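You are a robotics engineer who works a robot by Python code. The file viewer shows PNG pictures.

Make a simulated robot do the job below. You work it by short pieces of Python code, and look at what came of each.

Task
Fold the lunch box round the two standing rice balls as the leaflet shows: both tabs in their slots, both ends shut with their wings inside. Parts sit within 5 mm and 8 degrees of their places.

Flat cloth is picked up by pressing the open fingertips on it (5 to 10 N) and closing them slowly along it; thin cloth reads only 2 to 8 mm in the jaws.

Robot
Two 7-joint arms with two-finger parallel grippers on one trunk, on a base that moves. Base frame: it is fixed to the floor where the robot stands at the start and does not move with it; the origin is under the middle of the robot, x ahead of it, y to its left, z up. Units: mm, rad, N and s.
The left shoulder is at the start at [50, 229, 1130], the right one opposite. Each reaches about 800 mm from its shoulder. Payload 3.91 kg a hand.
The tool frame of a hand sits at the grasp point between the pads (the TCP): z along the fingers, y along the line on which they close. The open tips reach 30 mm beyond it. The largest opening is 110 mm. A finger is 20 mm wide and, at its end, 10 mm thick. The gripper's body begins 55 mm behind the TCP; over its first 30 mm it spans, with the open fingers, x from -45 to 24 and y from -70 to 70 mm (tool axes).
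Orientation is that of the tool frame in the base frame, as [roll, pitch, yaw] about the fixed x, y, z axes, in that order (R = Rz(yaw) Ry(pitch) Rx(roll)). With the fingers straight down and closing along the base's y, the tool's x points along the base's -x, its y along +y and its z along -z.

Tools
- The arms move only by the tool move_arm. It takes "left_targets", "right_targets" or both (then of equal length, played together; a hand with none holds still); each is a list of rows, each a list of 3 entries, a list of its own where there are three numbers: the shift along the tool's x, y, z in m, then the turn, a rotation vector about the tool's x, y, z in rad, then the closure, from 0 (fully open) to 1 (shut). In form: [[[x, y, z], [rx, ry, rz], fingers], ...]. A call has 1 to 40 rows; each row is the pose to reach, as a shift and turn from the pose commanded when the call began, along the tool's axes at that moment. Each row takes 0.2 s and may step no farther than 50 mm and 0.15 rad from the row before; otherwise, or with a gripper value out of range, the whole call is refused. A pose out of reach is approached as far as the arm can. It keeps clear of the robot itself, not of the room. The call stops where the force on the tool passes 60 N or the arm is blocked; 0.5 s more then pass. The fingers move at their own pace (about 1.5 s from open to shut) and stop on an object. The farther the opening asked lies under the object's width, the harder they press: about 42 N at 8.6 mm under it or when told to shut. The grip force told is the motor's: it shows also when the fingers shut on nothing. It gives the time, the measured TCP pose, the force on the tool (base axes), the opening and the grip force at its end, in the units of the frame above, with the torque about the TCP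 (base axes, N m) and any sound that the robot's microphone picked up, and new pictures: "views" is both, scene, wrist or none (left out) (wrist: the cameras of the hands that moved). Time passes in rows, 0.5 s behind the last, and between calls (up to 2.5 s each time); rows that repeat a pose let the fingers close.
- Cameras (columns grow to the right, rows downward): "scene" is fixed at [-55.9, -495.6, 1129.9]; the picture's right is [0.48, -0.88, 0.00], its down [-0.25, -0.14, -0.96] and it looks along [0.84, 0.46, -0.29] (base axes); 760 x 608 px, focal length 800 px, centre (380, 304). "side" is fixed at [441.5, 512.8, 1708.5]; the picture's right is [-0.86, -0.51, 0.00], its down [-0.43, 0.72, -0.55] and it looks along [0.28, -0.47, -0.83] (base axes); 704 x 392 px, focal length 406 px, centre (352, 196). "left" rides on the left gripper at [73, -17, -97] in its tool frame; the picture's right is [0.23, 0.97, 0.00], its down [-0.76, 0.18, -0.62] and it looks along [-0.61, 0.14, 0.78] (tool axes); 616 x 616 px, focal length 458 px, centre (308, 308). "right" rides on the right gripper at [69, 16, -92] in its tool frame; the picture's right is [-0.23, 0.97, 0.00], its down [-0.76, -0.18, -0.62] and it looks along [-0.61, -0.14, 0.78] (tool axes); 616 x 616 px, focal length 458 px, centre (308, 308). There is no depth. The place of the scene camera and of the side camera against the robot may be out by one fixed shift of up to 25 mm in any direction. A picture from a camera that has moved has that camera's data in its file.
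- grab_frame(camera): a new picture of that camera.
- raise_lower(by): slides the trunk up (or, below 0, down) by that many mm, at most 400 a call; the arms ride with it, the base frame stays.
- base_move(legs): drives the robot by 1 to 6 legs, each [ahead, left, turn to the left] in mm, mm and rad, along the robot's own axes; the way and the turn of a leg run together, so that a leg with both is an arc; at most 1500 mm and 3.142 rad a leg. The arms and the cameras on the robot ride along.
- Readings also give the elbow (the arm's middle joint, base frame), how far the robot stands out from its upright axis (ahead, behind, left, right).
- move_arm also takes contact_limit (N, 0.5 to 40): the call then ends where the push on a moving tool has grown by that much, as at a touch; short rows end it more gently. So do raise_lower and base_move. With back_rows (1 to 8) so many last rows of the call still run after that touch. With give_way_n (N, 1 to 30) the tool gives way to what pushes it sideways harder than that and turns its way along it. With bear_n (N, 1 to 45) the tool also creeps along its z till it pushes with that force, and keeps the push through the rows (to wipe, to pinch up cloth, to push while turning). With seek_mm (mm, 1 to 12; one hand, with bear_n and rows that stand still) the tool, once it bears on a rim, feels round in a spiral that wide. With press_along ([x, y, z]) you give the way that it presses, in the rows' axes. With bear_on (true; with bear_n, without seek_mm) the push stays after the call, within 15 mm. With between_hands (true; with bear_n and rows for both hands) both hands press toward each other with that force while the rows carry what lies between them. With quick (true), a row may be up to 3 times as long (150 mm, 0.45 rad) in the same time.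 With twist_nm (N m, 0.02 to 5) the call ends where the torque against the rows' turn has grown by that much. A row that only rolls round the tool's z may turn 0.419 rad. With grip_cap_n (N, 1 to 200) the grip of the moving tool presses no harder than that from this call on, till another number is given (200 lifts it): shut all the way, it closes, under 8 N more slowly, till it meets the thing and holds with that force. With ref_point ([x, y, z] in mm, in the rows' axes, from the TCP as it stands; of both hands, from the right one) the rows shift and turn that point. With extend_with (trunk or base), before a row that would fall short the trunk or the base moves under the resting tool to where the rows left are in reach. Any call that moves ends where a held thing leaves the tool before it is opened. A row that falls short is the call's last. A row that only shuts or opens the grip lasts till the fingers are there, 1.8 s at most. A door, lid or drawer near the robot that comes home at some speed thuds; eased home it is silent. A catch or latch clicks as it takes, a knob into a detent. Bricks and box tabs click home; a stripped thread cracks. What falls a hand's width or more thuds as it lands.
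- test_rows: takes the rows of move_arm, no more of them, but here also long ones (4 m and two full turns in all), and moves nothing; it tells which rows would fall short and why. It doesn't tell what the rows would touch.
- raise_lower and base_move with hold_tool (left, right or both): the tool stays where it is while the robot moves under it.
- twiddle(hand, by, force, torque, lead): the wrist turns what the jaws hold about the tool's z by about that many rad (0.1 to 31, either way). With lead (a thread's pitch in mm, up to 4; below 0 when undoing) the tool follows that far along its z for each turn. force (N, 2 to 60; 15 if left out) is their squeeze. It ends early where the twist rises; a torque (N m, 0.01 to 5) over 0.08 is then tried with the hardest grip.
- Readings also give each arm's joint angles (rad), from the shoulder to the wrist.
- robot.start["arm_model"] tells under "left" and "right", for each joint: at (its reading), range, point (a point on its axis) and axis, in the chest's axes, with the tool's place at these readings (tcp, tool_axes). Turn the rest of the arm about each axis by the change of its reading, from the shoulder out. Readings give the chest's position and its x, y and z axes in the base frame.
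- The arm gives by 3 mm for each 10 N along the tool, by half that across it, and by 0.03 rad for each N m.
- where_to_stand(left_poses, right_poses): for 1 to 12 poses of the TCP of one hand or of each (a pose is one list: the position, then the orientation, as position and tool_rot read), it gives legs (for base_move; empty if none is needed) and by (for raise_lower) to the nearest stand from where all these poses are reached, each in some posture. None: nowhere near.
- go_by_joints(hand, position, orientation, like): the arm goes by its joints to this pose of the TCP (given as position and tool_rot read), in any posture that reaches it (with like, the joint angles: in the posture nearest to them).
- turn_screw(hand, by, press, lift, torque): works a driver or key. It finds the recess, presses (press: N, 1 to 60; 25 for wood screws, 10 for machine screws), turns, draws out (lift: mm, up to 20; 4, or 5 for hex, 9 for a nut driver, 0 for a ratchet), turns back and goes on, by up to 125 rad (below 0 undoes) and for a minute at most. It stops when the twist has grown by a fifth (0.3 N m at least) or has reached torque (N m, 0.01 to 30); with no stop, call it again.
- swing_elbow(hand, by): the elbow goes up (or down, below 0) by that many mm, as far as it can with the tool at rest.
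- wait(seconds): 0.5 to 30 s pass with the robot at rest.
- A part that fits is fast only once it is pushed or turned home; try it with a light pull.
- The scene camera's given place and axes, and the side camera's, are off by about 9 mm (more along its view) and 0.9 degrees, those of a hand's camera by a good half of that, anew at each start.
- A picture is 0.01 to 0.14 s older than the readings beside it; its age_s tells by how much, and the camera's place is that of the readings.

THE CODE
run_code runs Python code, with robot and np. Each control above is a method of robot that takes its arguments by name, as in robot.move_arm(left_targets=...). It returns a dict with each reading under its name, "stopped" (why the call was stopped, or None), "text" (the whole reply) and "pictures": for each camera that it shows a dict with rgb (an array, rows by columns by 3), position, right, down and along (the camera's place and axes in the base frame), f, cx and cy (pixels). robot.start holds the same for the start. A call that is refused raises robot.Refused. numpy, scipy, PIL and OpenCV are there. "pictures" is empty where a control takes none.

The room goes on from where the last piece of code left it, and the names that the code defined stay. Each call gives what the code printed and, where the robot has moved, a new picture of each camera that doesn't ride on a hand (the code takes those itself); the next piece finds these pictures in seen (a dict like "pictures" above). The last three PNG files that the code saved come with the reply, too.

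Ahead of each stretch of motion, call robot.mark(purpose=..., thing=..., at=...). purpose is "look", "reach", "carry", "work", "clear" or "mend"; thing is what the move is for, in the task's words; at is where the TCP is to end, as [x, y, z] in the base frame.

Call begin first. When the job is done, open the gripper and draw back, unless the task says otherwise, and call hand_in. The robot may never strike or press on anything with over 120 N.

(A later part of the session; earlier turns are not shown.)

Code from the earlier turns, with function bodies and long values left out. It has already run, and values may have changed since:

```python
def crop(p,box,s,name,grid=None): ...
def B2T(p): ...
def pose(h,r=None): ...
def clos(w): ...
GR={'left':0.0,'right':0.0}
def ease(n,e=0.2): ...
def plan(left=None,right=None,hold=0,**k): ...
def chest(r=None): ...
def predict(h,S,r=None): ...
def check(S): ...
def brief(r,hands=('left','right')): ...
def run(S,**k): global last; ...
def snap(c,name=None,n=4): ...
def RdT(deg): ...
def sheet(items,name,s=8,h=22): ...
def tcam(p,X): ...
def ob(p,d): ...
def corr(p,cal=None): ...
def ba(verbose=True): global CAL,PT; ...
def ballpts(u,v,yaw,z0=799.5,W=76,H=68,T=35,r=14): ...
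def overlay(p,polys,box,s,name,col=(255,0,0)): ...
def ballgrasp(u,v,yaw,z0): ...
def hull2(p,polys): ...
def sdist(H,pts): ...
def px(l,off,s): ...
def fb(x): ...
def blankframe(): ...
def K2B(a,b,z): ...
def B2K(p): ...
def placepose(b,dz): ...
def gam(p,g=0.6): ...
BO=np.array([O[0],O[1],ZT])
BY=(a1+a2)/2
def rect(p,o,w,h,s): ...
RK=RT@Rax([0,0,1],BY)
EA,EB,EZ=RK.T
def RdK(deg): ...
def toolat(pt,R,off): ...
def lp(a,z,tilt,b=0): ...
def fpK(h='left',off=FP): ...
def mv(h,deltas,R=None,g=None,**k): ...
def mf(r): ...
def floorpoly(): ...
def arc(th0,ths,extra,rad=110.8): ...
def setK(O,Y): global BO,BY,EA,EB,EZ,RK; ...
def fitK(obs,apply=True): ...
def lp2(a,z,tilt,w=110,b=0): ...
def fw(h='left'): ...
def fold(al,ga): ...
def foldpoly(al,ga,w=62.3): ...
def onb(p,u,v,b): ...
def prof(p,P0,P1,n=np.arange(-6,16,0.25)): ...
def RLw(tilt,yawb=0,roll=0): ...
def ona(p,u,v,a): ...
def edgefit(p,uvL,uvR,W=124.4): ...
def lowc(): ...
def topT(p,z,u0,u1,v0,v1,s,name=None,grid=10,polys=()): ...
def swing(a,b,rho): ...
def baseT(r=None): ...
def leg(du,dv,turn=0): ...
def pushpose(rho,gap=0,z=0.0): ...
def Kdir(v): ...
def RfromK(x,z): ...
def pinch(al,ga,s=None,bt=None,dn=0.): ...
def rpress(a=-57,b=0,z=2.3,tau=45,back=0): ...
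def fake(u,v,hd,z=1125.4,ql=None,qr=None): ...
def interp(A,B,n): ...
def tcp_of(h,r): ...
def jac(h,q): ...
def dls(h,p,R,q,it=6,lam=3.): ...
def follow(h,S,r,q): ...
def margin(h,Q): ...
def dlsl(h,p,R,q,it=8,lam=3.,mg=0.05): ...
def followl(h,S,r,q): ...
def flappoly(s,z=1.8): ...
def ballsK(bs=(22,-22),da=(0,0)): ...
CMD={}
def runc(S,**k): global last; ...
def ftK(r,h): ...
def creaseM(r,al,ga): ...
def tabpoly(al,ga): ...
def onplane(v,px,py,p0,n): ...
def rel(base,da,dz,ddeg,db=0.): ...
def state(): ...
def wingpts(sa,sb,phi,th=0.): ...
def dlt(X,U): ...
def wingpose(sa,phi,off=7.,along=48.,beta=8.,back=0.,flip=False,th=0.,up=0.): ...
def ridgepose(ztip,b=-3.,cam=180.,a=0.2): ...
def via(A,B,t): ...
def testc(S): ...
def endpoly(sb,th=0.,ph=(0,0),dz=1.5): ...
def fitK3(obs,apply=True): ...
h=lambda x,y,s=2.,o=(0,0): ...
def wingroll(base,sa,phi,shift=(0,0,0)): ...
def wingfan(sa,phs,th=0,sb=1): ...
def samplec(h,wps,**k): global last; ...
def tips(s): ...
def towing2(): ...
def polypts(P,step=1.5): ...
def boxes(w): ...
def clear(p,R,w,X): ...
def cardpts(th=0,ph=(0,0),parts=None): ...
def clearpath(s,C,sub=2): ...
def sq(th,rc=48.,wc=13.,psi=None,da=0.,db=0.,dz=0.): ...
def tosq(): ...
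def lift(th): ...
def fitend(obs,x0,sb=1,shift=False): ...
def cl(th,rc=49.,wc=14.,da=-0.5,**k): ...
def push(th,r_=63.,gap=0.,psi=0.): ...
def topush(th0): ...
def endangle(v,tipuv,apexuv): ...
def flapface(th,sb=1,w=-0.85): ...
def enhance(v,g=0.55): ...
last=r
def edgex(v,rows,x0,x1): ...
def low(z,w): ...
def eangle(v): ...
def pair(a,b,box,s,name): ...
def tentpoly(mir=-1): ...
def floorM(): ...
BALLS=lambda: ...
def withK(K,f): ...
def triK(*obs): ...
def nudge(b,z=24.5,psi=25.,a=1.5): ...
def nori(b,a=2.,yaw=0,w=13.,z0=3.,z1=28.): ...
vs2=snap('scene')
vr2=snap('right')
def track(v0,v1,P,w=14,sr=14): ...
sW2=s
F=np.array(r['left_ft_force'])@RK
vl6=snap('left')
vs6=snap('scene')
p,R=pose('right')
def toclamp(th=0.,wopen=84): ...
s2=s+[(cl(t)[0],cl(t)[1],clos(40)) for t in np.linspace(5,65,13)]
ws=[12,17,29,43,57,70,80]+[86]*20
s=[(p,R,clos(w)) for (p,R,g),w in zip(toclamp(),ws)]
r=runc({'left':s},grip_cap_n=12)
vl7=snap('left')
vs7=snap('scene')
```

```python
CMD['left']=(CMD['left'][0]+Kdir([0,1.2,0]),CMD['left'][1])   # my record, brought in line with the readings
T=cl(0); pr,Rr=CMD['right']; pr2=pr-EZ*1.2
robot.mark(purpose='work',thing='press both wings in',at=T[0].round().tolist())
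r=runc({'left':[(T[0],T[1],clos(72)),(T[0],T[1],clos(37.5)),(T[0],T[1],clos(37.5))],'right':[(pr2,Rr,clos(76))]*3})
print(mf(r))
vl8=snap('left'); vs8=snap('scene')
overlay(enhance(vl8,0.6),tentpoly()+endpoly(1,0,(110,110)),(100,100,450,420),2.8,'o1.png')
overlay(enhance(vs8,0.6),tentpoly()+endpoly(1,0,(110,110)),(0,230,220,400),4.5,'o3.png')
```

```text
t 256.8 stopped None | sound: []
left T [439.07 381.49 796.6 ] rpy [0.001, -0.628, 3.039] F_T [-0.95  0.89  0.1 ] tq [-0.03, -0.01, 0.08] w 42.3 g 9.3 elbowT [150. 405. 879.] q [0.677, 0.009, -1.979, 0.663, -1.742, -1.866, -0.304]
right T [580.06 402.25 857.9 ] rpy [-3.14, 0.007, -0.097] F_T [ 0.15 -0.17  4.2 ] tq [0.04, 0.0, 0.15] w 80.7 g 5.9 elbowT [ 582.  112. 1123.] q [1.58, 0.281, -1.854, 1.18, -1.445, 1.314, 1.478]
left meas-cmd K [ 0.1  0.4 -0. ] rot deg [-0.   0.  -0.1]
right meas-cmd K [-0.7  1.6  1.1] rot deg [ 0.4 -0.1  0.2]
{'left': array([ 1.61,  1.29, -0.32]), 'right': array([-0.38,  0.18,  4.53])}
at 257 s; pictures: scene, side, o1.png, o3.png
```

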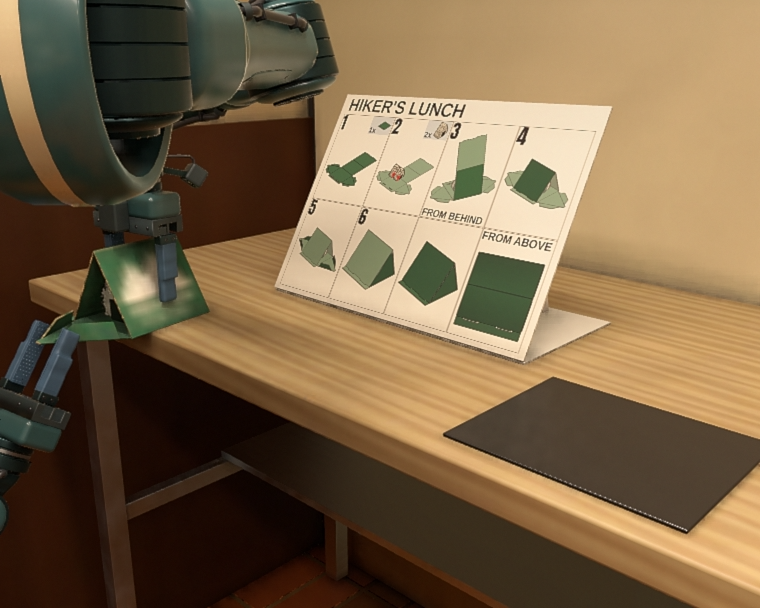

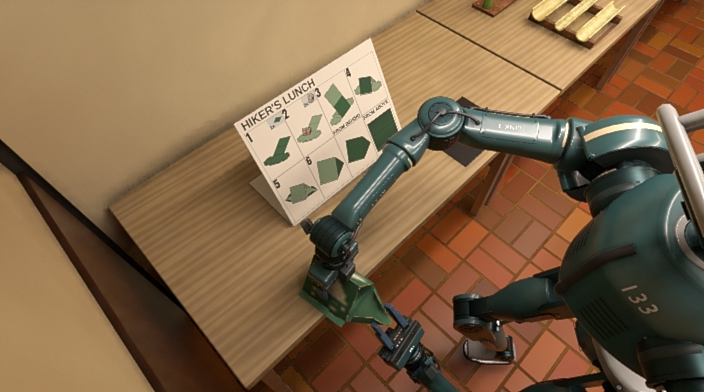

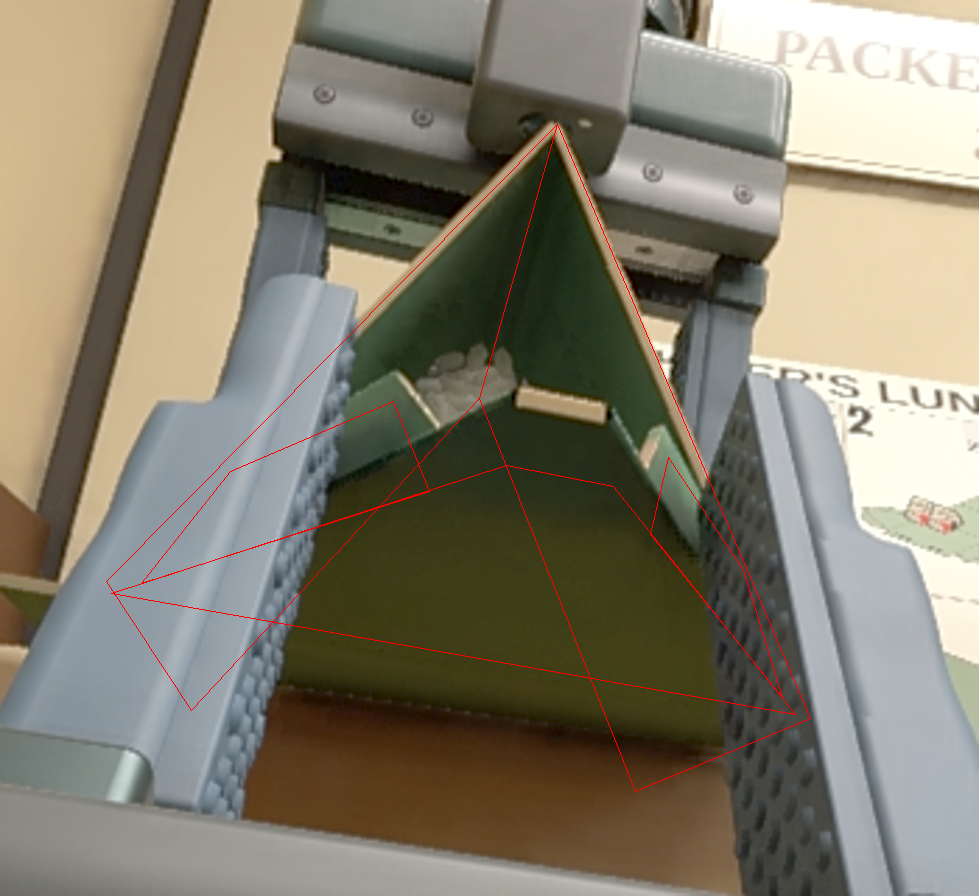

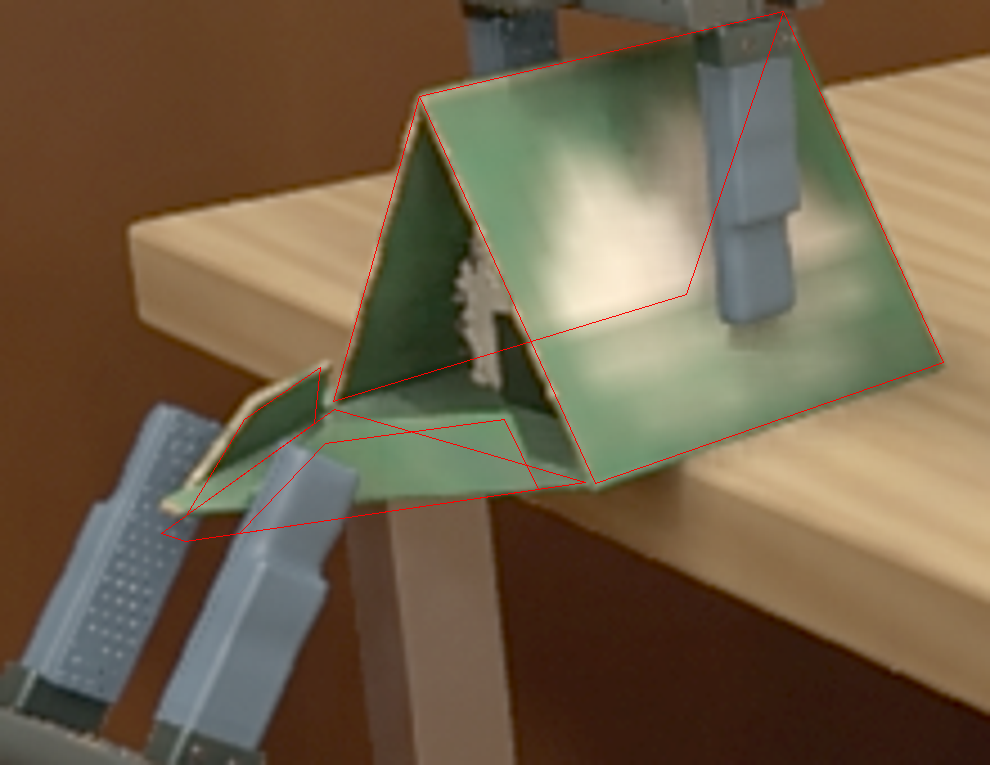

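```python
o=(100,100); os_=(0,230)
obs=[(vl8,('t',1),h(518,395,2.8,o)),(vl8,('t',-1),h(607,412,2.8,o)),(vl8,(1,1),h(397,374,2.8,o)),(vl8,(-1,1),h(660,428,2.8,o)),(vs8,(1,2),h(329,364,4.5,os_)),(vs8,(-1,2),h(500,412,4.5,os_))]
x=fitend(obs,np.array([4,110,110.]))
overlay(enhance(vl8,0.6),tentpoly()+endpoly(1,x[0],x[1:3]),(100,100,450,420),2.8,'o1.png')
overlay(enhance(vs8,0.6),tentpoly()+endpoly(1,x[0],x[1:3]),(20,280,150,360),7.5,'o3.png')
# clearance of the wing corners to the walls' inner faces at entry
for ph in (100,105,110):
    for th in range(25,90,10):
        Q=wingpts(1,1,ph,th)+[0,0,1.5]; E=np.vstack([Q[3]+(Q[2]-Q[3])*t for t in np.linspace(0,1,20)]+[Q[2]+(Q[1]-Q[2])*t for t in np.linspace(0,1,40)])
        E=E[E[:,1]<63.2]
        if len(E): print(ph,th,round(float(((56-(E[:,2]-1.5)*0.5726-E[:,0])*0.866-1.7).min()),1),end=' | ')
    print()
```

```text
th,phi-,phi+ [  5.  113.4 111.4] res [ 0.1 -0.2  1.5  0.2  0.6  0.3  0.1  0.7 -0.6 -0.2  2.4  0.7]
100 45 -1.0 | 100 55 -0.5 | 100 65 0.3 | 100 75 0.6 | 100 85 0.4 | 
105 35 0.5 | 105 45 0.6 | 105 55 1.1 | 105 65 1.2 | 105 75 0.9 | 105 85 0.5 | 
110 35 2.1 | 110 45 2.1 | 110 55 1.9 | 110 65 1.7 | 110 75 1.1 | 110 85 0.6 |
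at 257 s; pictures: o1.png, o3.png
```

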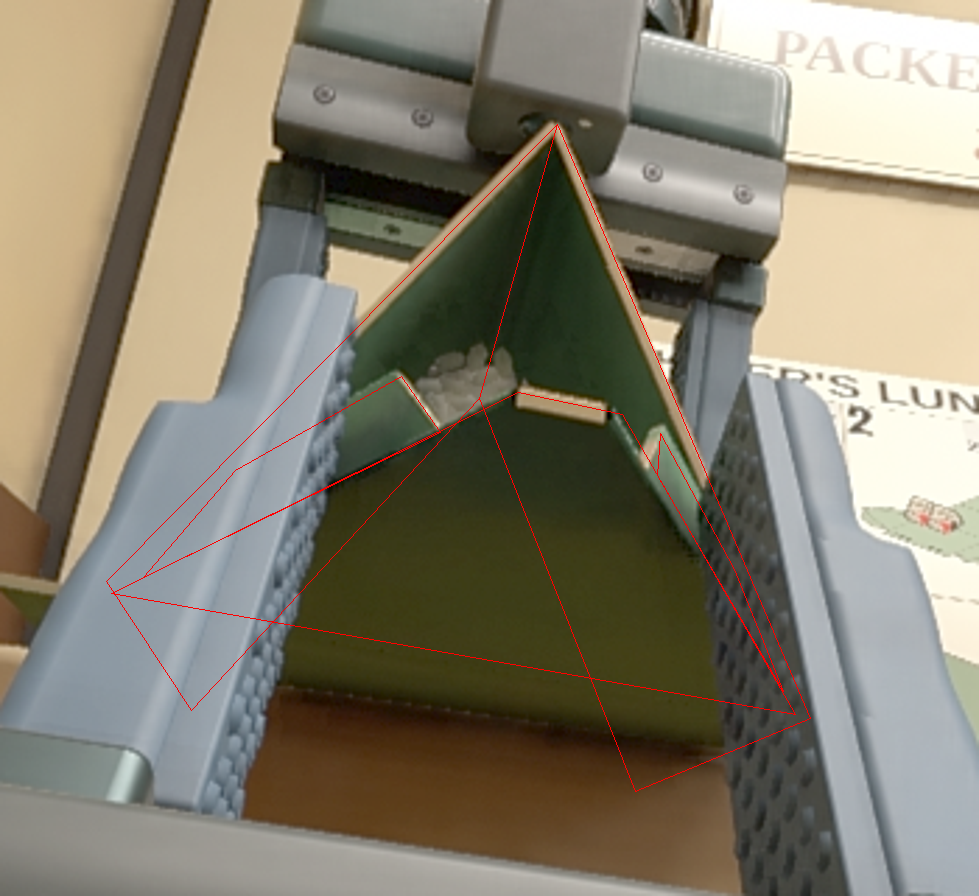

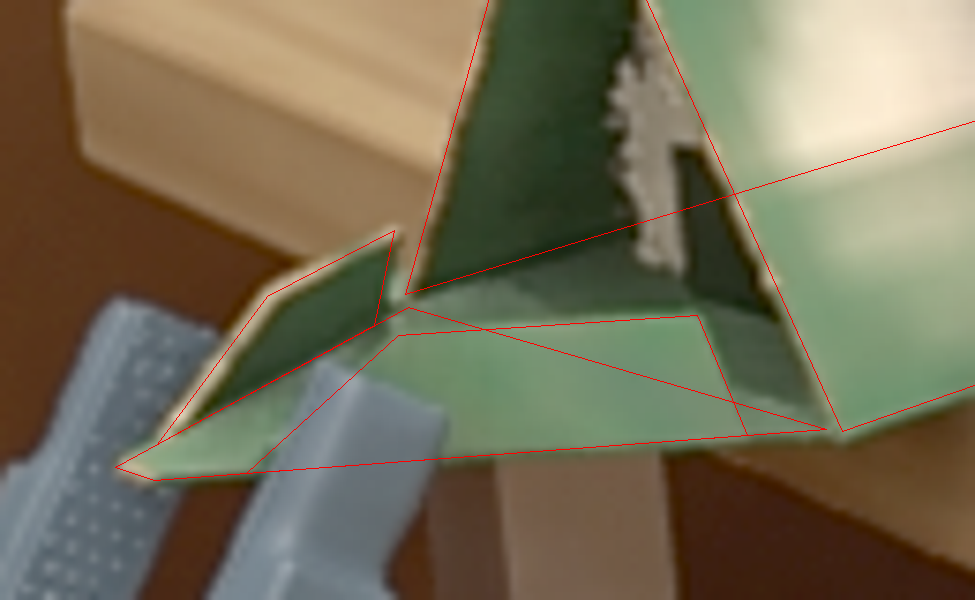

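```python
s=[(cl(t)[0],cl(t)[1],clos(37.5)) for t in 42*ease(10,0.15)]
robot.mark(purpose='work',thing='fold the second end up',at=s[-1][0].round().tolist())
r=runc({'left':s},contact_limit=8)
brief(r,['right'])
vl9=snap('left'); vs9=snap('scene')
overlay(enhance(vl9,0.6),tentpoly()+endpoly(1,46,(112,112)),(60,0,560,450),2,'o1.png')
overlay(enhance(vs9,0.6),tentpoly()+endpoly(1,46,(112,112)),(20,240,150,360),7.5,'o3.png')
```

```text
t 259.9 stopped None | sound: []
left T [455.74 382.91 849.5 ] rpy [0.004, -1.367, 3.042] F_T [-3.08  0.34  2.3 ] tq [-0.03, -0.07, 0.03] w 39.5 g 7.6 elbowT [ 78. 533. 959.] q [0.951, 0.48, -1.943, 1.752, -1.23, -1.148, -0.939]
left meas-cmd K [-1.  -0.   1.8] rot deg [0.3 0.  0.3]
t 259.9 stopped None | sound: []
right T [581.53 403.35 858.7 ] rpy [3.14, 0.005, -0.096] F_T [ 1.94 -0.32  3.4 ] tq [0.04, -0.12, 0.06] w 80.6 g 11.0 elbowT [ 579.  112. 1125.] q [1.578, 0.279, -1.854, 1.173, -1.445, 1.316, 1.473]
at 260 s; pictures: scene, side, o1.png, o3.png
```

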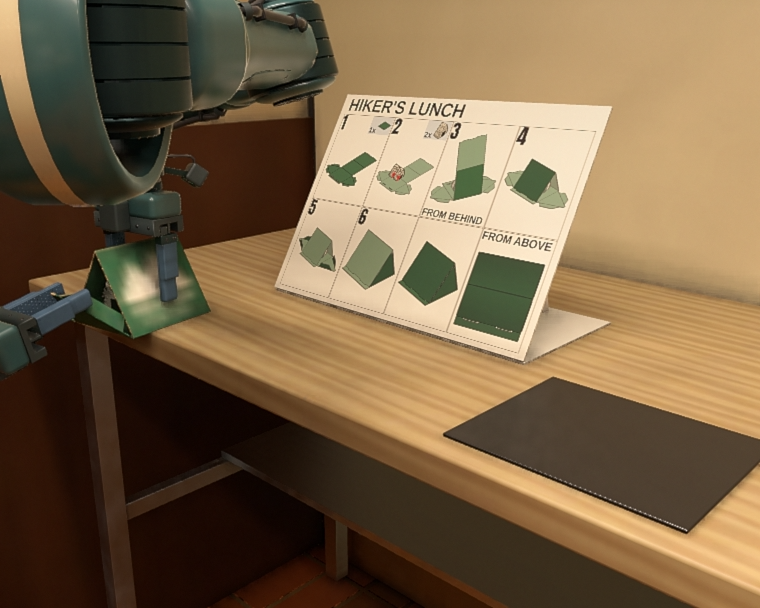

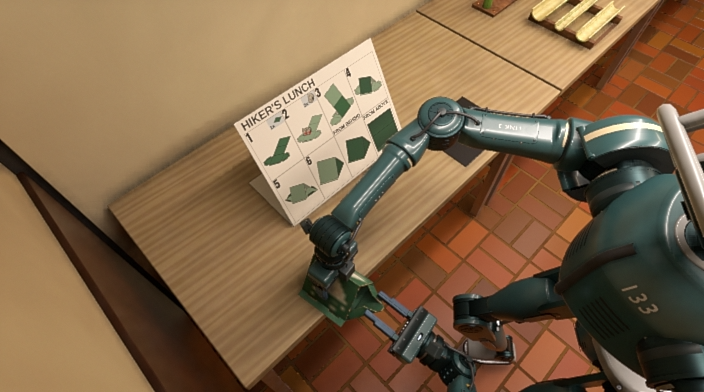

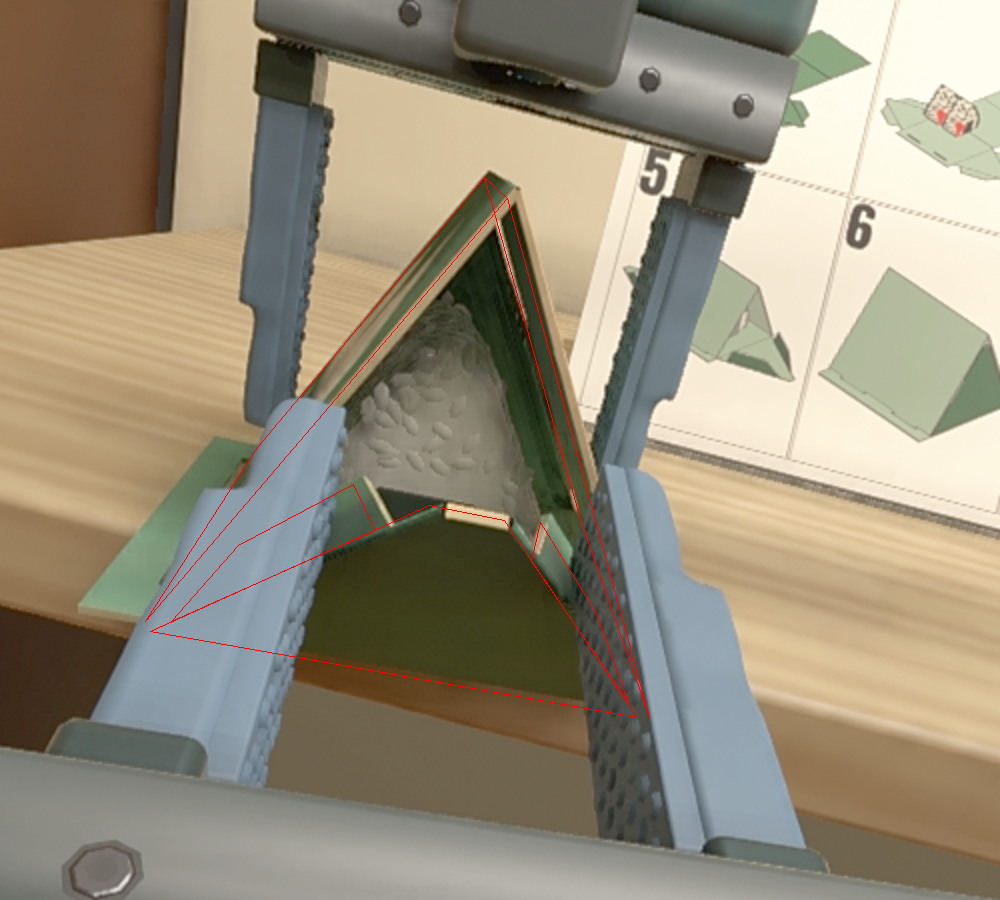

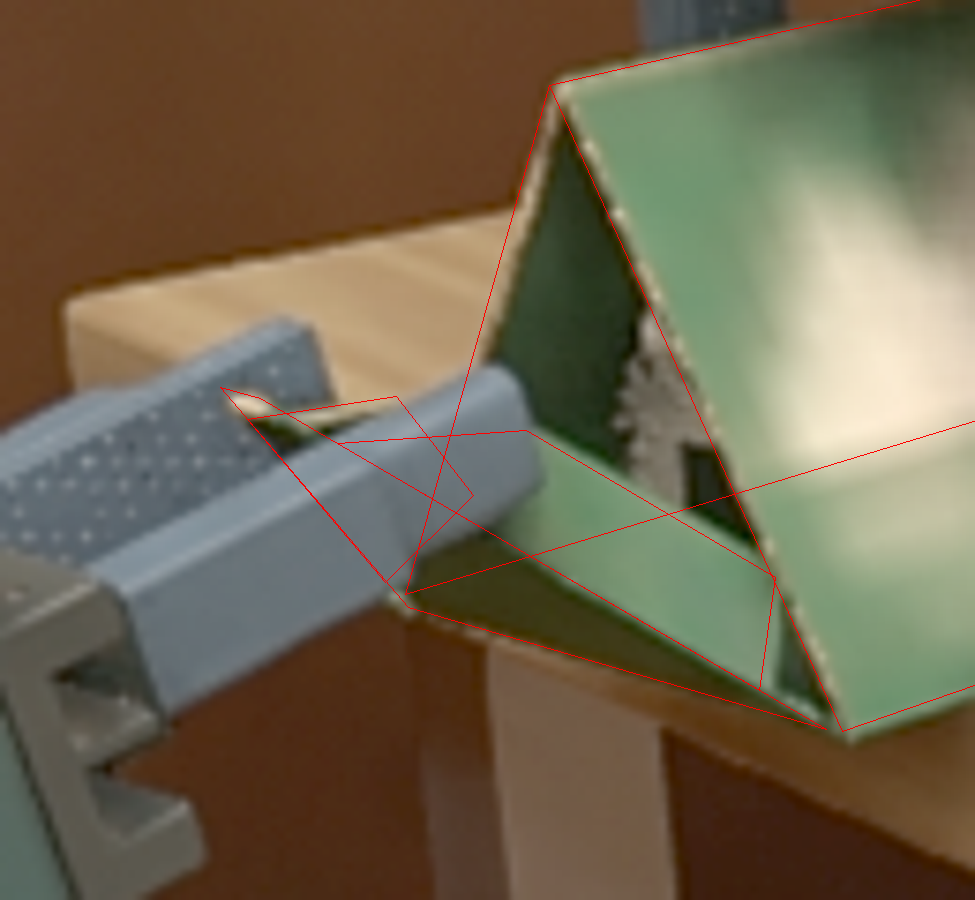

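```python
vd=snap('side',n=6)
overlay(enhance(vd,0.6),tentpoly()+endpoly(1,45,(112,112)),(290,260,400,345),9,'o1.png')
crop(enhance(vd,0.6),(290,260,400,345),9,'o2.png')
vr9=snap('right')
for P in [(0,-62.4,99.3),(-56,-62.4,2),(69.9,-62.7,2.3)]: track(vr2,vr9,P,w=10)
for P in [(0,62.4,99.3),(-56,-62.4,2)]: track(vs2,vs9,P,w=6,sr=4)
crop(enhance(vr9,0.6),(100,250,516,450),2.4,'o3.png')
```

```text
(0, -62.4, 99.3) px [ 0.34 -7.26] score 0.963 moved [ 0.37 -2.81 -0.  ]
(-56, -62.4, 2) px [-2.54 -0.9 ] score 0.976 moved [ 0.87 -2.96  0.  ]
(69.9, -62.7, 2.3) px [1.87 0.42] score 0.972 moved [ 0.33 -1.75 -0.  ]
(0, 62.4, 99.3) px [ 1.96 -0.54] score 0.941 moved [ 0.38 -3.02 -0.  ]
(-56, -62.4, 2) px [ 0.77 -0.07] score 0.982 moved [-0.6  -0.78  0.  ]
at 260 s; pictures: o1.png, o2.png, o3.png
```

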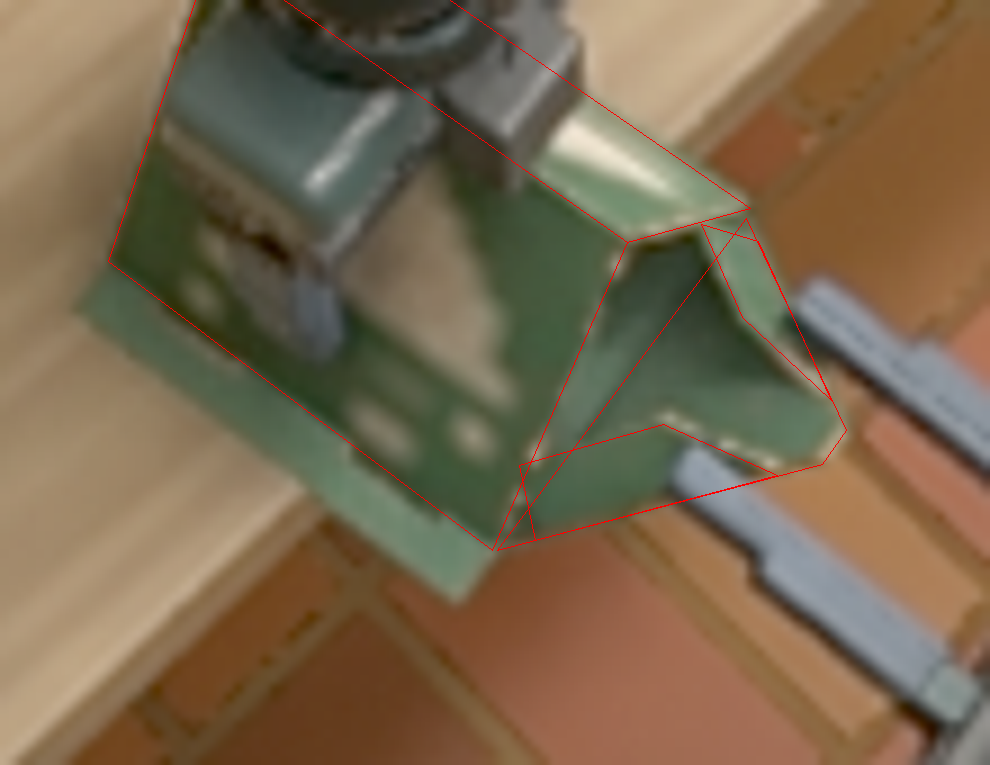

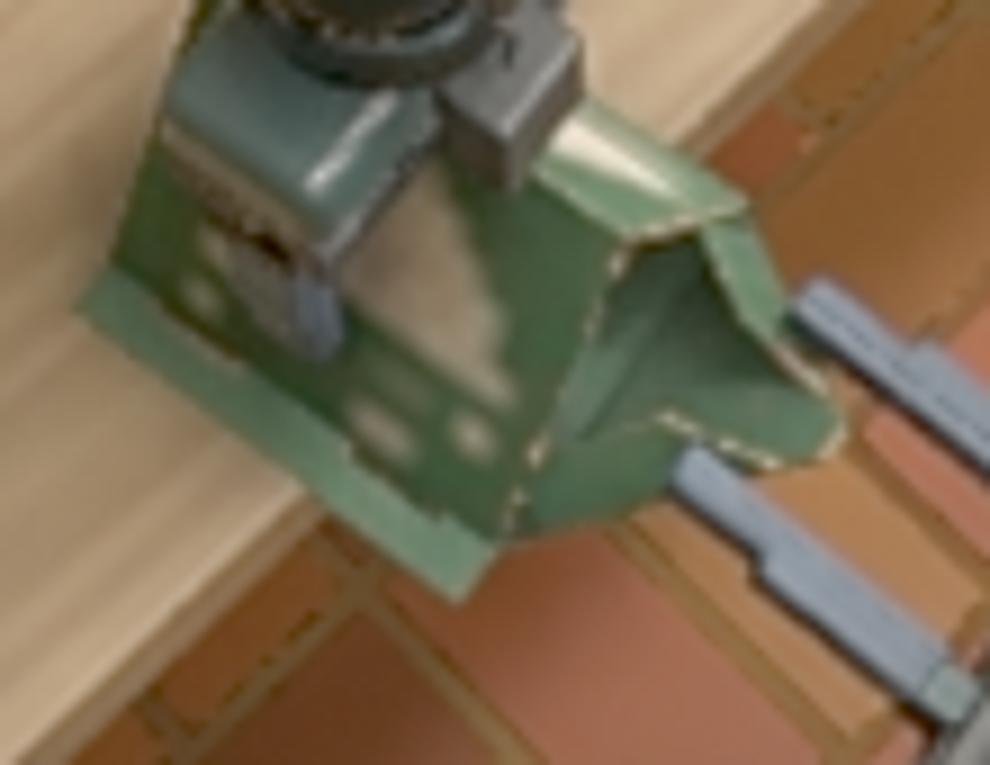

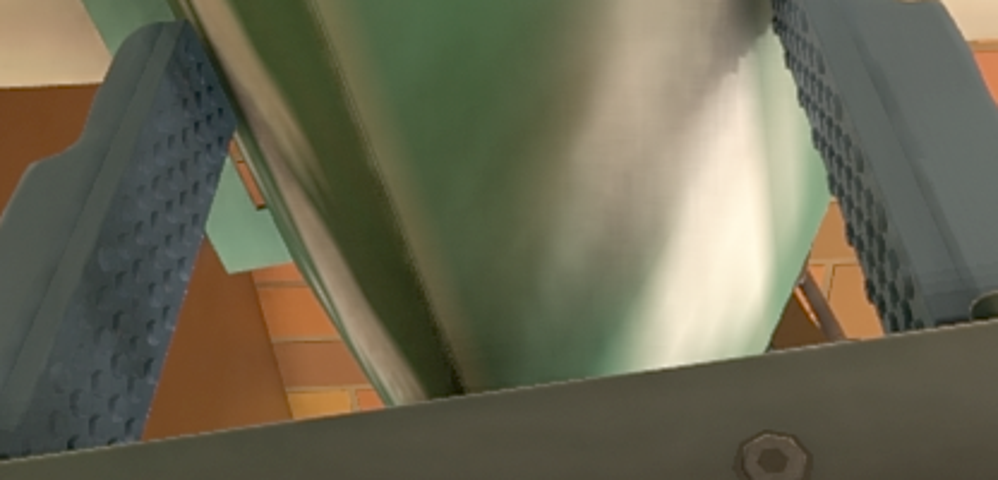

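```python
s=[]
for t in ease(6,0.2):
    P=cl(42+21*t,db=-1.0*t,dz=-0.8*t); s.append((P[0],P[1],clos(37.5)))
clearpath([(p,R,clos(40)) for p,R,g in s],{'tent':cardpts()['tent']})
robot.mark(purpose='work',thing='fold the second end up',at=s[-1][0].round().tolist())
r=runc({'left':s},contact_limit=8)
brief(r,['right'])
vl10=snap('left'); vs10=snap('scene'); vr10=snap('right'); vd10=snap('side')
for P in [(0,-62.4,99.3),(-56,-62.4,2),(69.9,-62.7,2.3)]: track(vr2,vr10,P,w=10,sr=20)
for P in [(0,62.4,99.3),(-56,-62.4,2)]: track(vs2,vs10,P,w=6,sr=6)
overlay(enhance(vl10,0.6),tentpoly()+endpoly(1,65,(112,112)),(60,0,560,450),2,'o1.png')
overlay(enhance(vs10,0.6),tentpoly()+endpoly(1,65,(112,112)),(20,240,150,360),7.5,'o3.png')
crop(enhance(vd10,0.6),(290,260,400,345),9,'o2.png')
```

```text
tent [25, 22, 18, 14, 9, 6]
t 261.7 stopped None | sound: []
left T [476.4  386.91 866.1 ] rpy [-3.122, -1.412, -0.117] F_T [-2.41  0.51  4.8 ] tq [-0.03, -0.05, 0.07] w 38.9 g 5.2 elbowT [  91.  558. 1001.] q [1.131, 0.51, -1.89, 1.944, -0.606, -0.976, -1.295]
left meas-cmd K [-0.2  0.6  1.3] rot deg [ 0.1 -0.2  0.2]
t 261.7 stopped None | sound: []
right T [581.51 403.04 860.4 ] rpy [3.138, 0.007, -0.093] F_T [2.23 0.16 5.5 ] tq [-0.05, 0.0, 0.12] w 80.1 g 10.4 elbowT [ 579.  112. 1125.] q [1.58, 0.276, -1.854, 1.171, -1.443, 1.321, 1.471]
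(0, -62.4, 99.3) px [2.71 4.2 ] score 0.982 moved [ 1.05  1.6  -0.  ]
(-56, -62.4, 2) px [-1.86 -2.6 ] score 0.962 moved [-0.35 -1.11  0.  ]
(69.9, -62.7, 2.3) px [-0.85 -0.29] score 0.965 moved [ 1.66  0.19 -0.  ]
(0, 62.4, 99.3) px [0.84 0.28] score 0.937 moved [-2.03  0.34 -0.  ]
(-56, -62.4, 2) px [ 0.7  -0.52] score 0.965 moved [ 0.87 -2.09  0.  ]
at 262 s; pictures: scene, side, o1.png, o3.png, o2.png
```

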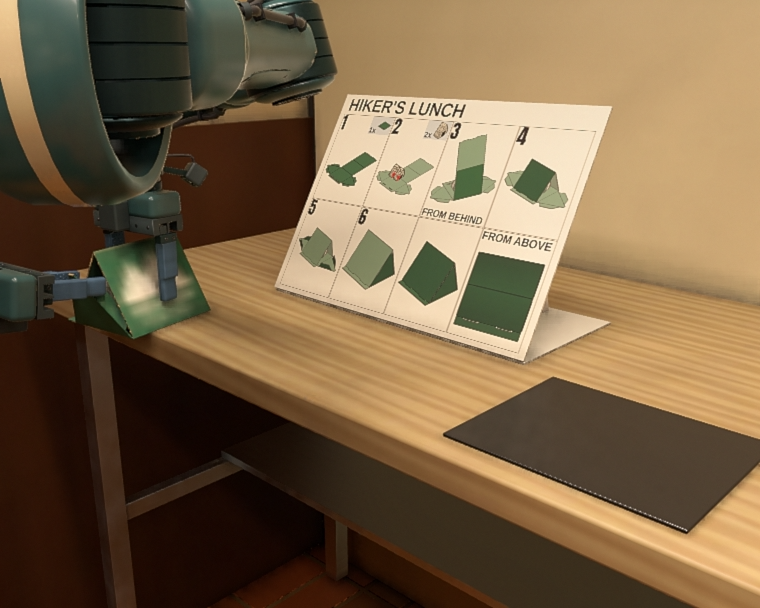

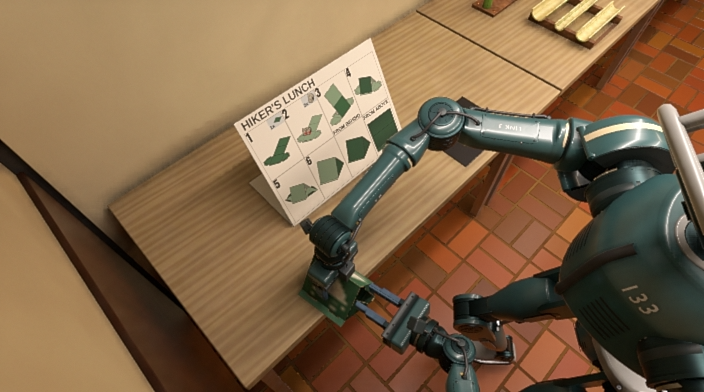

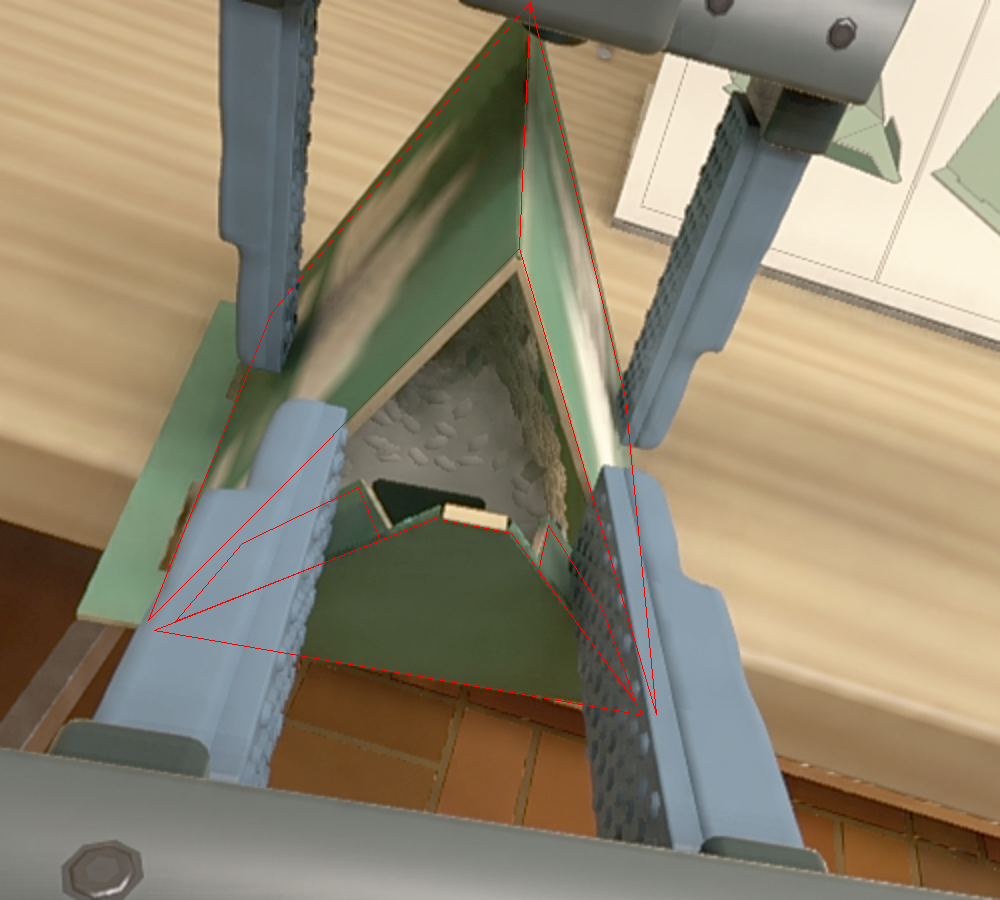

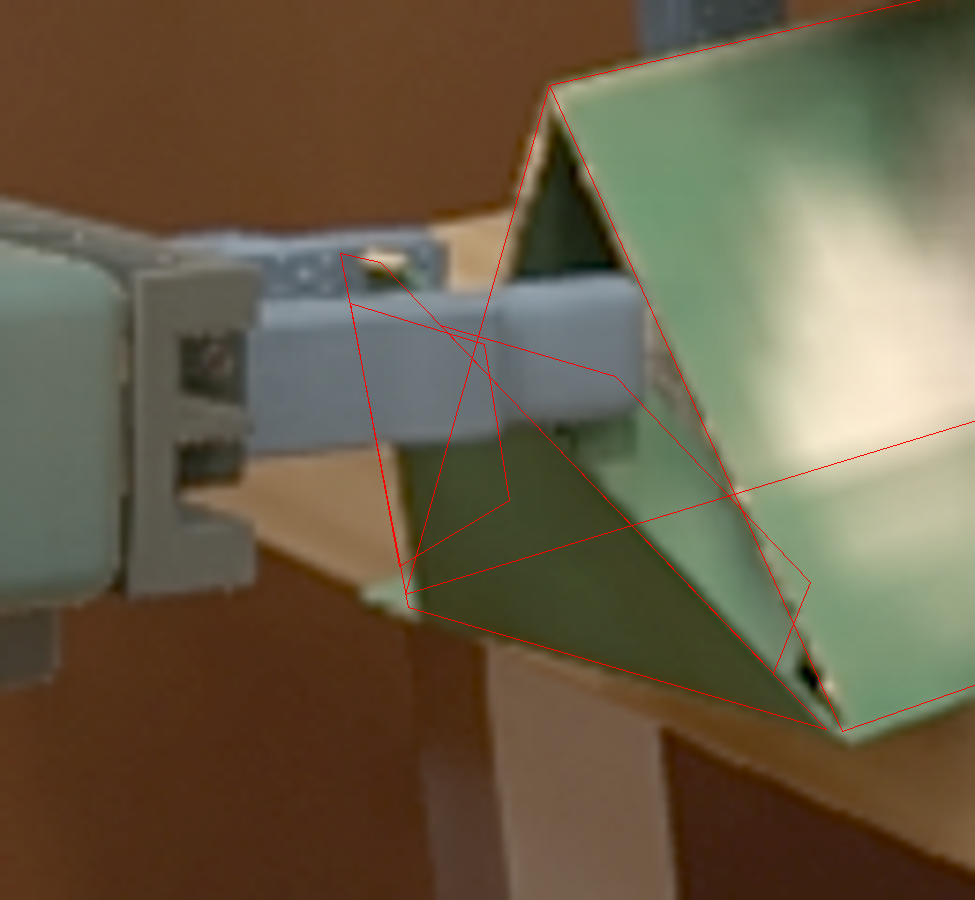

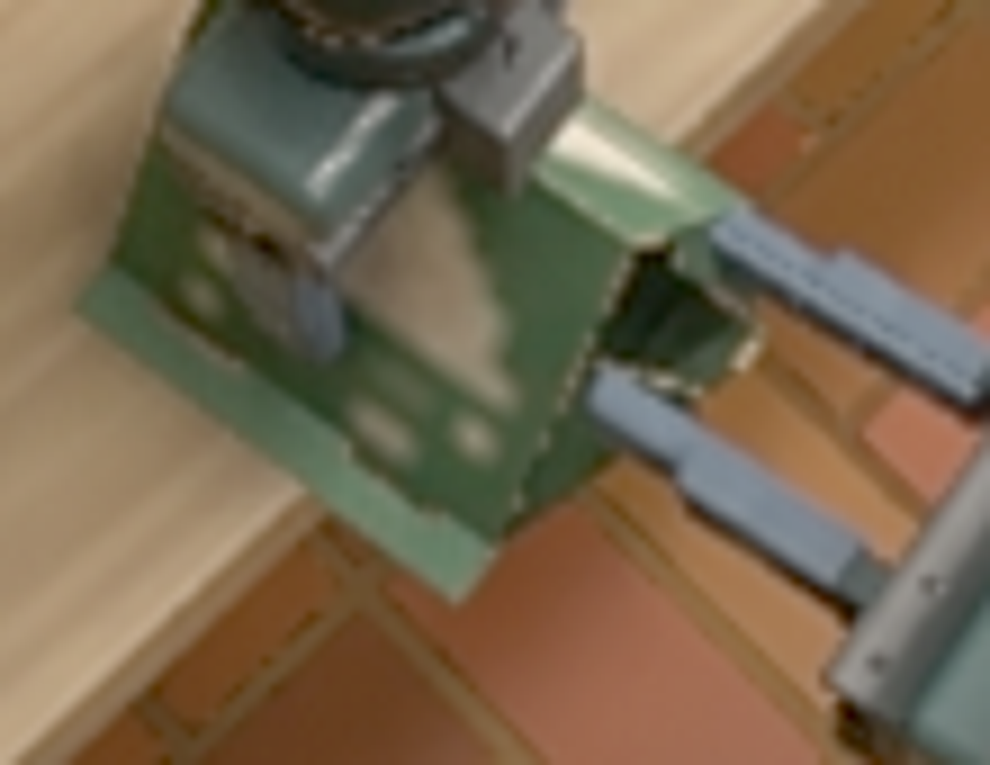

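```python
p,R=CMD['left']; GR['left']=clos(52)
s=[(p,R,clos(52))]+topush(57); GR['left']=clos(37.5)
print(tips(s)); clearpath(s,cardpts(60,(100,100))); testc({'left':s})
robot.mark(purpose='reach',thing='back of the second end',at=s[-1][0].round().tolist())
r=runc({'left':s},grip_cap_n=200)
brief(r,['right'])
vl11=snap('left'); vs11=snap('scene',n=6); vr11=snap('right'); 
for P in [(0,-62.4,99.3),(-56,-62.4,2),(69.9,-62.7,2.3)]: track(vr2,vr11,P,w=10,sr=20)
for P in [(0,62.4,99.3),(-56,-62.4,2)]: track(vs2,vs11,P,w=6,sr=6)
overlay(enhance(vl11,0.6),tentpoly()+floorM()[2:]+[flapface(60)],(60,0,560,450),2,'o1.png')
overlay(enhance(vs11,0.6),tentpoly()+[flapface(60)],(40,225,220,350),5.5,'o3.png')
crop(enhance(vl10,0.8),(330,0,400,60),10,'o2.png')
```

```text
[[-1, 70, 61], [0, 80, 61], [0, 96, 61], [0, 105, 60], [0, 107, 57], [0, 107, 48], [0, 108, 41]]
flap [5, 4, 6, 9, 6, 9, 13]
w- [2, 3, 6, 9, 6, 9, 14]
w+ [1, 2, 6, 9, 6, 9, 14]
tent [8, 17, 32, 41, 43, 44, 47]
test: every row is in reach [7]
t 265.4 stopped None | sound: []
left T [439.77 381.98 839.  ] rpy [-2.849, -1.564, -0.391] F_T [-0.07 -0.53  0.2 ] tq [-0.03, -0.02, 0.02] w 0.0 g 29.3 elbowT [ 61. 548. 966.] q [0.974, 0.562, -1.923, 1.908, -0.99, -1.04, -1.124]
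left meas-cmd K [-0.  -0.1 -1.1] rot deg [ 0.4 -0.1  0.2]
t 265.4 stopped None | sound: []
right T [581.83 403.01 859.9 ] rpy [3.14, 0.005, -0.099] F_T [ 1.36 -0.47  6.1 ] tq [-0.04, -0.01, -0.03] w 80.0 g 10.2 elbowT [ 579.  112. 1125.] q [1.58, 0.278, -1.855, 1.175, -1.447, 1.318, 1.478]
(0, -62.4, 99.3) px [ 1.06 -9.29] score 0.966 moved [ 0.08 -1.35 -0.  ]
(-56, -62.4, 2) px [-3.08 -1.13] score 0.984 moved [ 0.27 -1.66  0.  ]
(69.9, -62.7, 2.3) px [2.28 0.46] score 0.969 moved [ 0.47 -0.52 -0.  ]
(0, 62.4, 99.3) px [ 1.51 -0.48] score 0.935 moved [ 0.55 -2.52 -0.  ]
(-56, -62.4, 2) px [0.75 0.  ] score 0.985 moved [-0.82 -0.53  0.  ]
at 265 s; pictures: scene, side, o1.png, o3.png, o2.png
```

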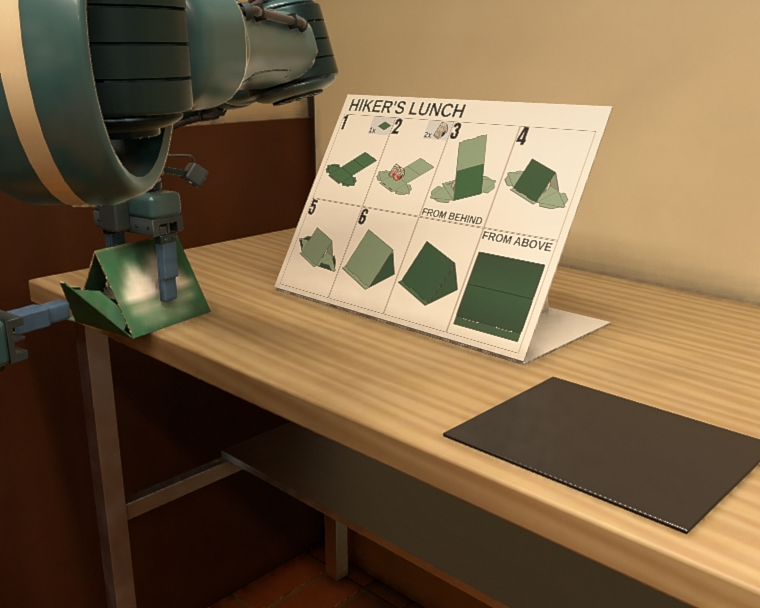

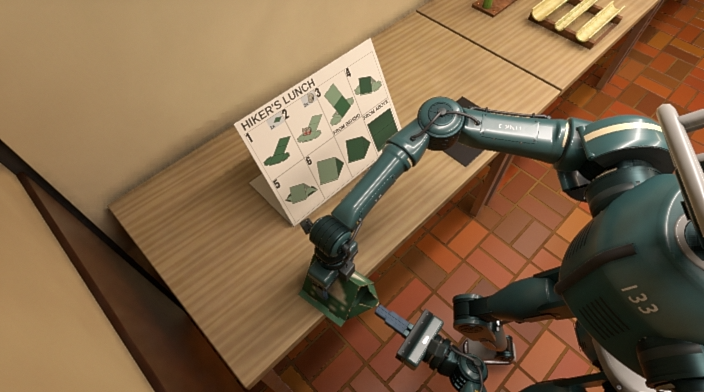

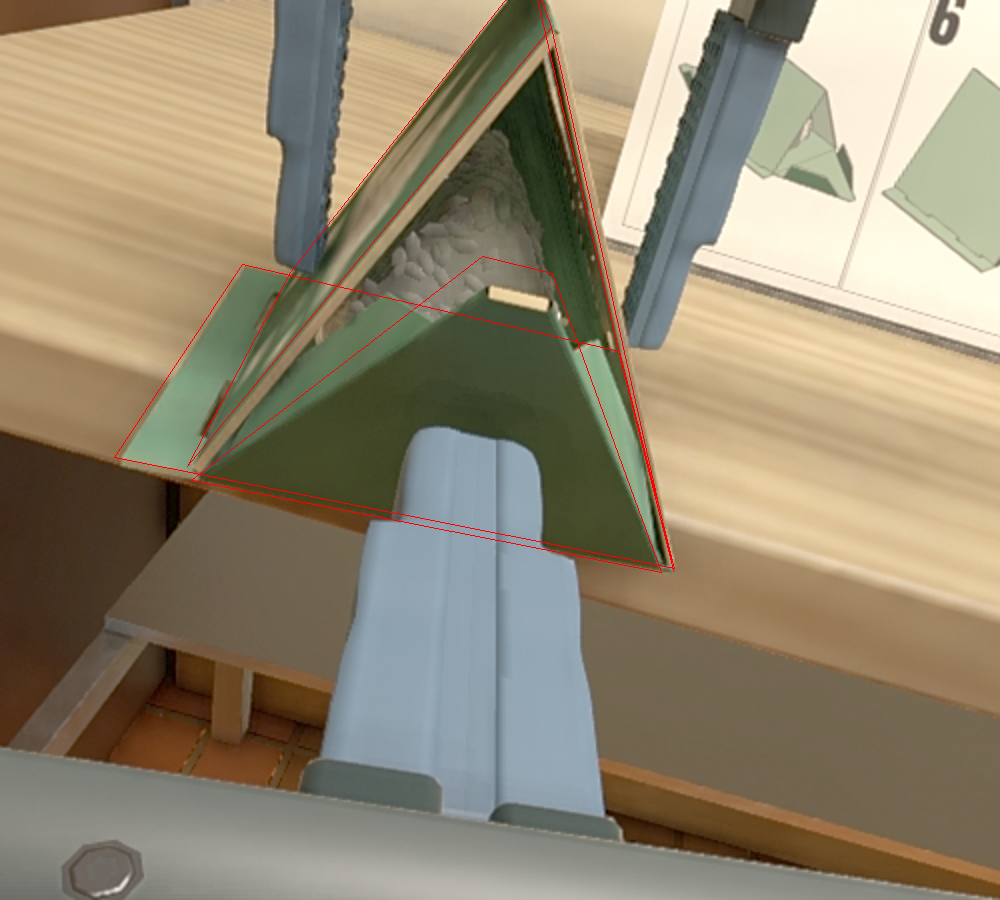

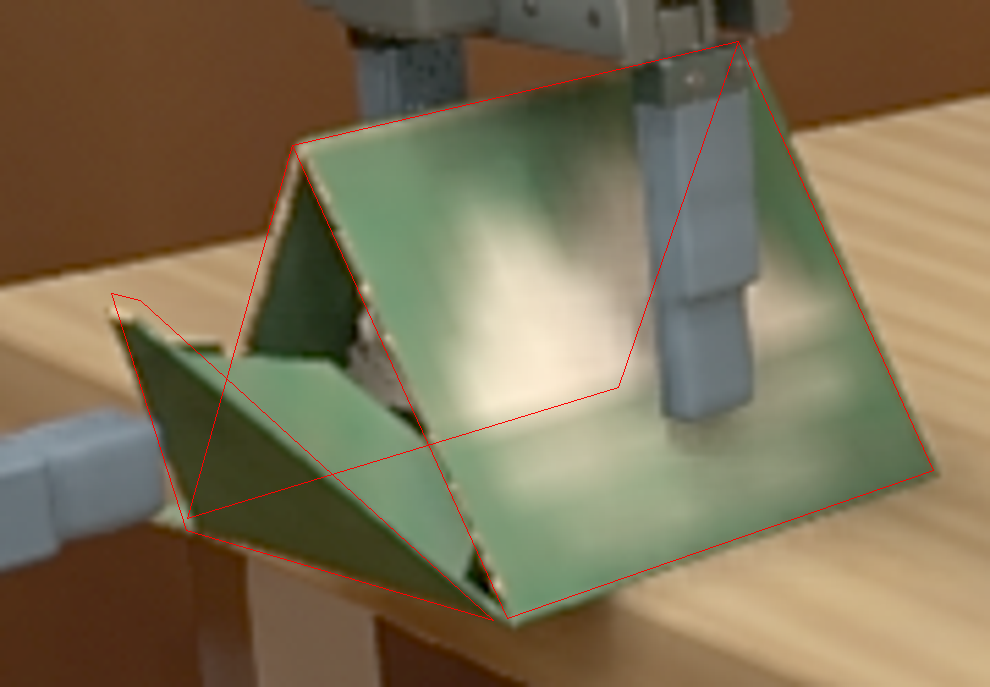

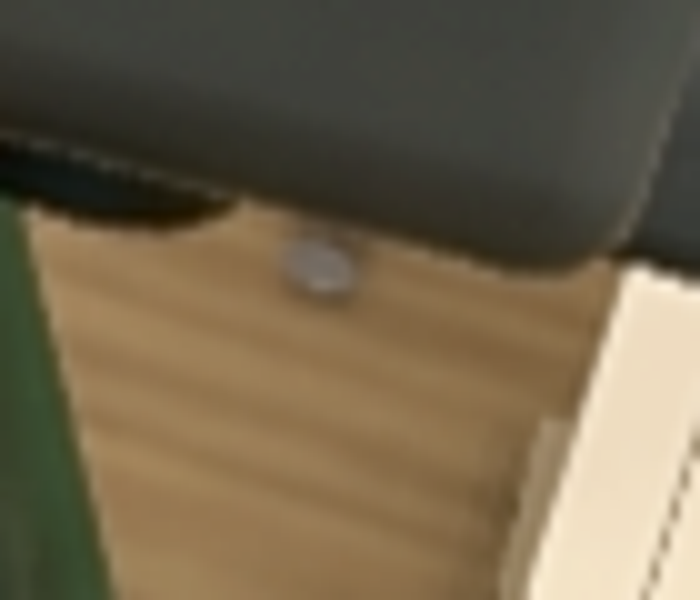

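```python
sh=B2T(K2B(0.2,-1.5,0)); setK(sh[:2],BY); K_R2=(BO.copy(),BY)
P0=push(55,r_=64); p0=CMD['left'][0]
s=[(p0+(P0[0]-p0)*0.6,P0[1],1.0)]+[(push(t)[0],push(t)[1],1.0) for t in (56,61,66,71,75.5,79.5,82,83)]
print(tips(s)); clearpath(s,{'tent':cardpts()['tent']})
robot.mark(purpose='work',thing='push the second end shut',at=s[-1][0].round().tolist())
r=runc({'left':s},contact_limit=12)
brief(r,['right'])
vl12=snap('left'); vs12=snap('scene',n=8); vr12=snap('right'); vd12=snap('side',n=6)
for P in [(0,-62.4,99.3),(-56,-62.4,2),(69.9,-62.7,2.3)]: track(vr11,vr12,P,w=10,sr=20)
for P in [(0,62.4,99.3),(-56,-62.4,2)]: track(vs11,vs12,P,w=6,sr=6)
overlay(enhance(vl12,0.6),tentpoly()+floorM()[2:]+[flapface(84)],(60,0,560,450),2,'o1.png')
overlay(enhance(vs12,0.6),tentpoly()+[flapface(84)],(60,240,150,345),9,'o3.png')
crop(enhance(vd12,0.6),(290,260,400,345),9,'o2.png')
```

```text
[[0, 104, 43], [0, 99, 44], [0, 94, 47], [0, 89, 49], [0, 84, 51], [0, 80, 53], [0, 75, 54], [0, 73, 54], [0, 72, 54]]
tent [43, 38, 33, 28, 23, 18, 14, 12, 11]
t 267.5 stopped None | sound: []
left T [477.58 388.35 853.5 ] rpy [-2.905, -1.564, -0.336] F_T [-0.75  0.12  0.4 ] tq [-0.01, -0.01, -0.02] w 0.0 g 28.9 elbowT [ 88. 545. 977.] q [1.033, 0.496, -1.888, 1.838, -0.901, -0.993, -1.129]
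left meas-cmd K [ 0.3 -1.  -0.4] rot deg [ 0.4 -0.1  0.1]
t 267.5 stopped None | sound: []
right T [581.73 402.99 859.9 ] rpy [3.14, 0.003, -0.101] F_T [ 2.31 -0.95  6.7 ] tq [-0.03, 0.02, -0.03] w 80.0 g 10.2 elbowT [ 579.  112. 1125.] q [1.581, 0.278, -1.854, 1.175, -1.447, 1.319, 1.478]
(0, -62.4, 99.3) px [ 0.04 -0.22] score 0.988 moved [-0.02  0.03 -0.  ]
(-56, -62.4, 2) px [-0.04  0.08] score 0.997 moved [0.   0.08 0.  ]
(69.9, -62.7, 2.3) px [0.12 0.01] score 0.996 moved [-0.05 -0.01 -0.  ]
(0, 62.4, 99.3) px [ 0.06 -0.09] score 0.986 moved [ 0.33 -0.33 -0.  ]
(-56, -62.4, 2) px [-0.05  0.02] score 0.997 moved [0.   0.08 0.  ]
at 268 s; pictures: scene, side, o1.png, o3.png, o2.png
```

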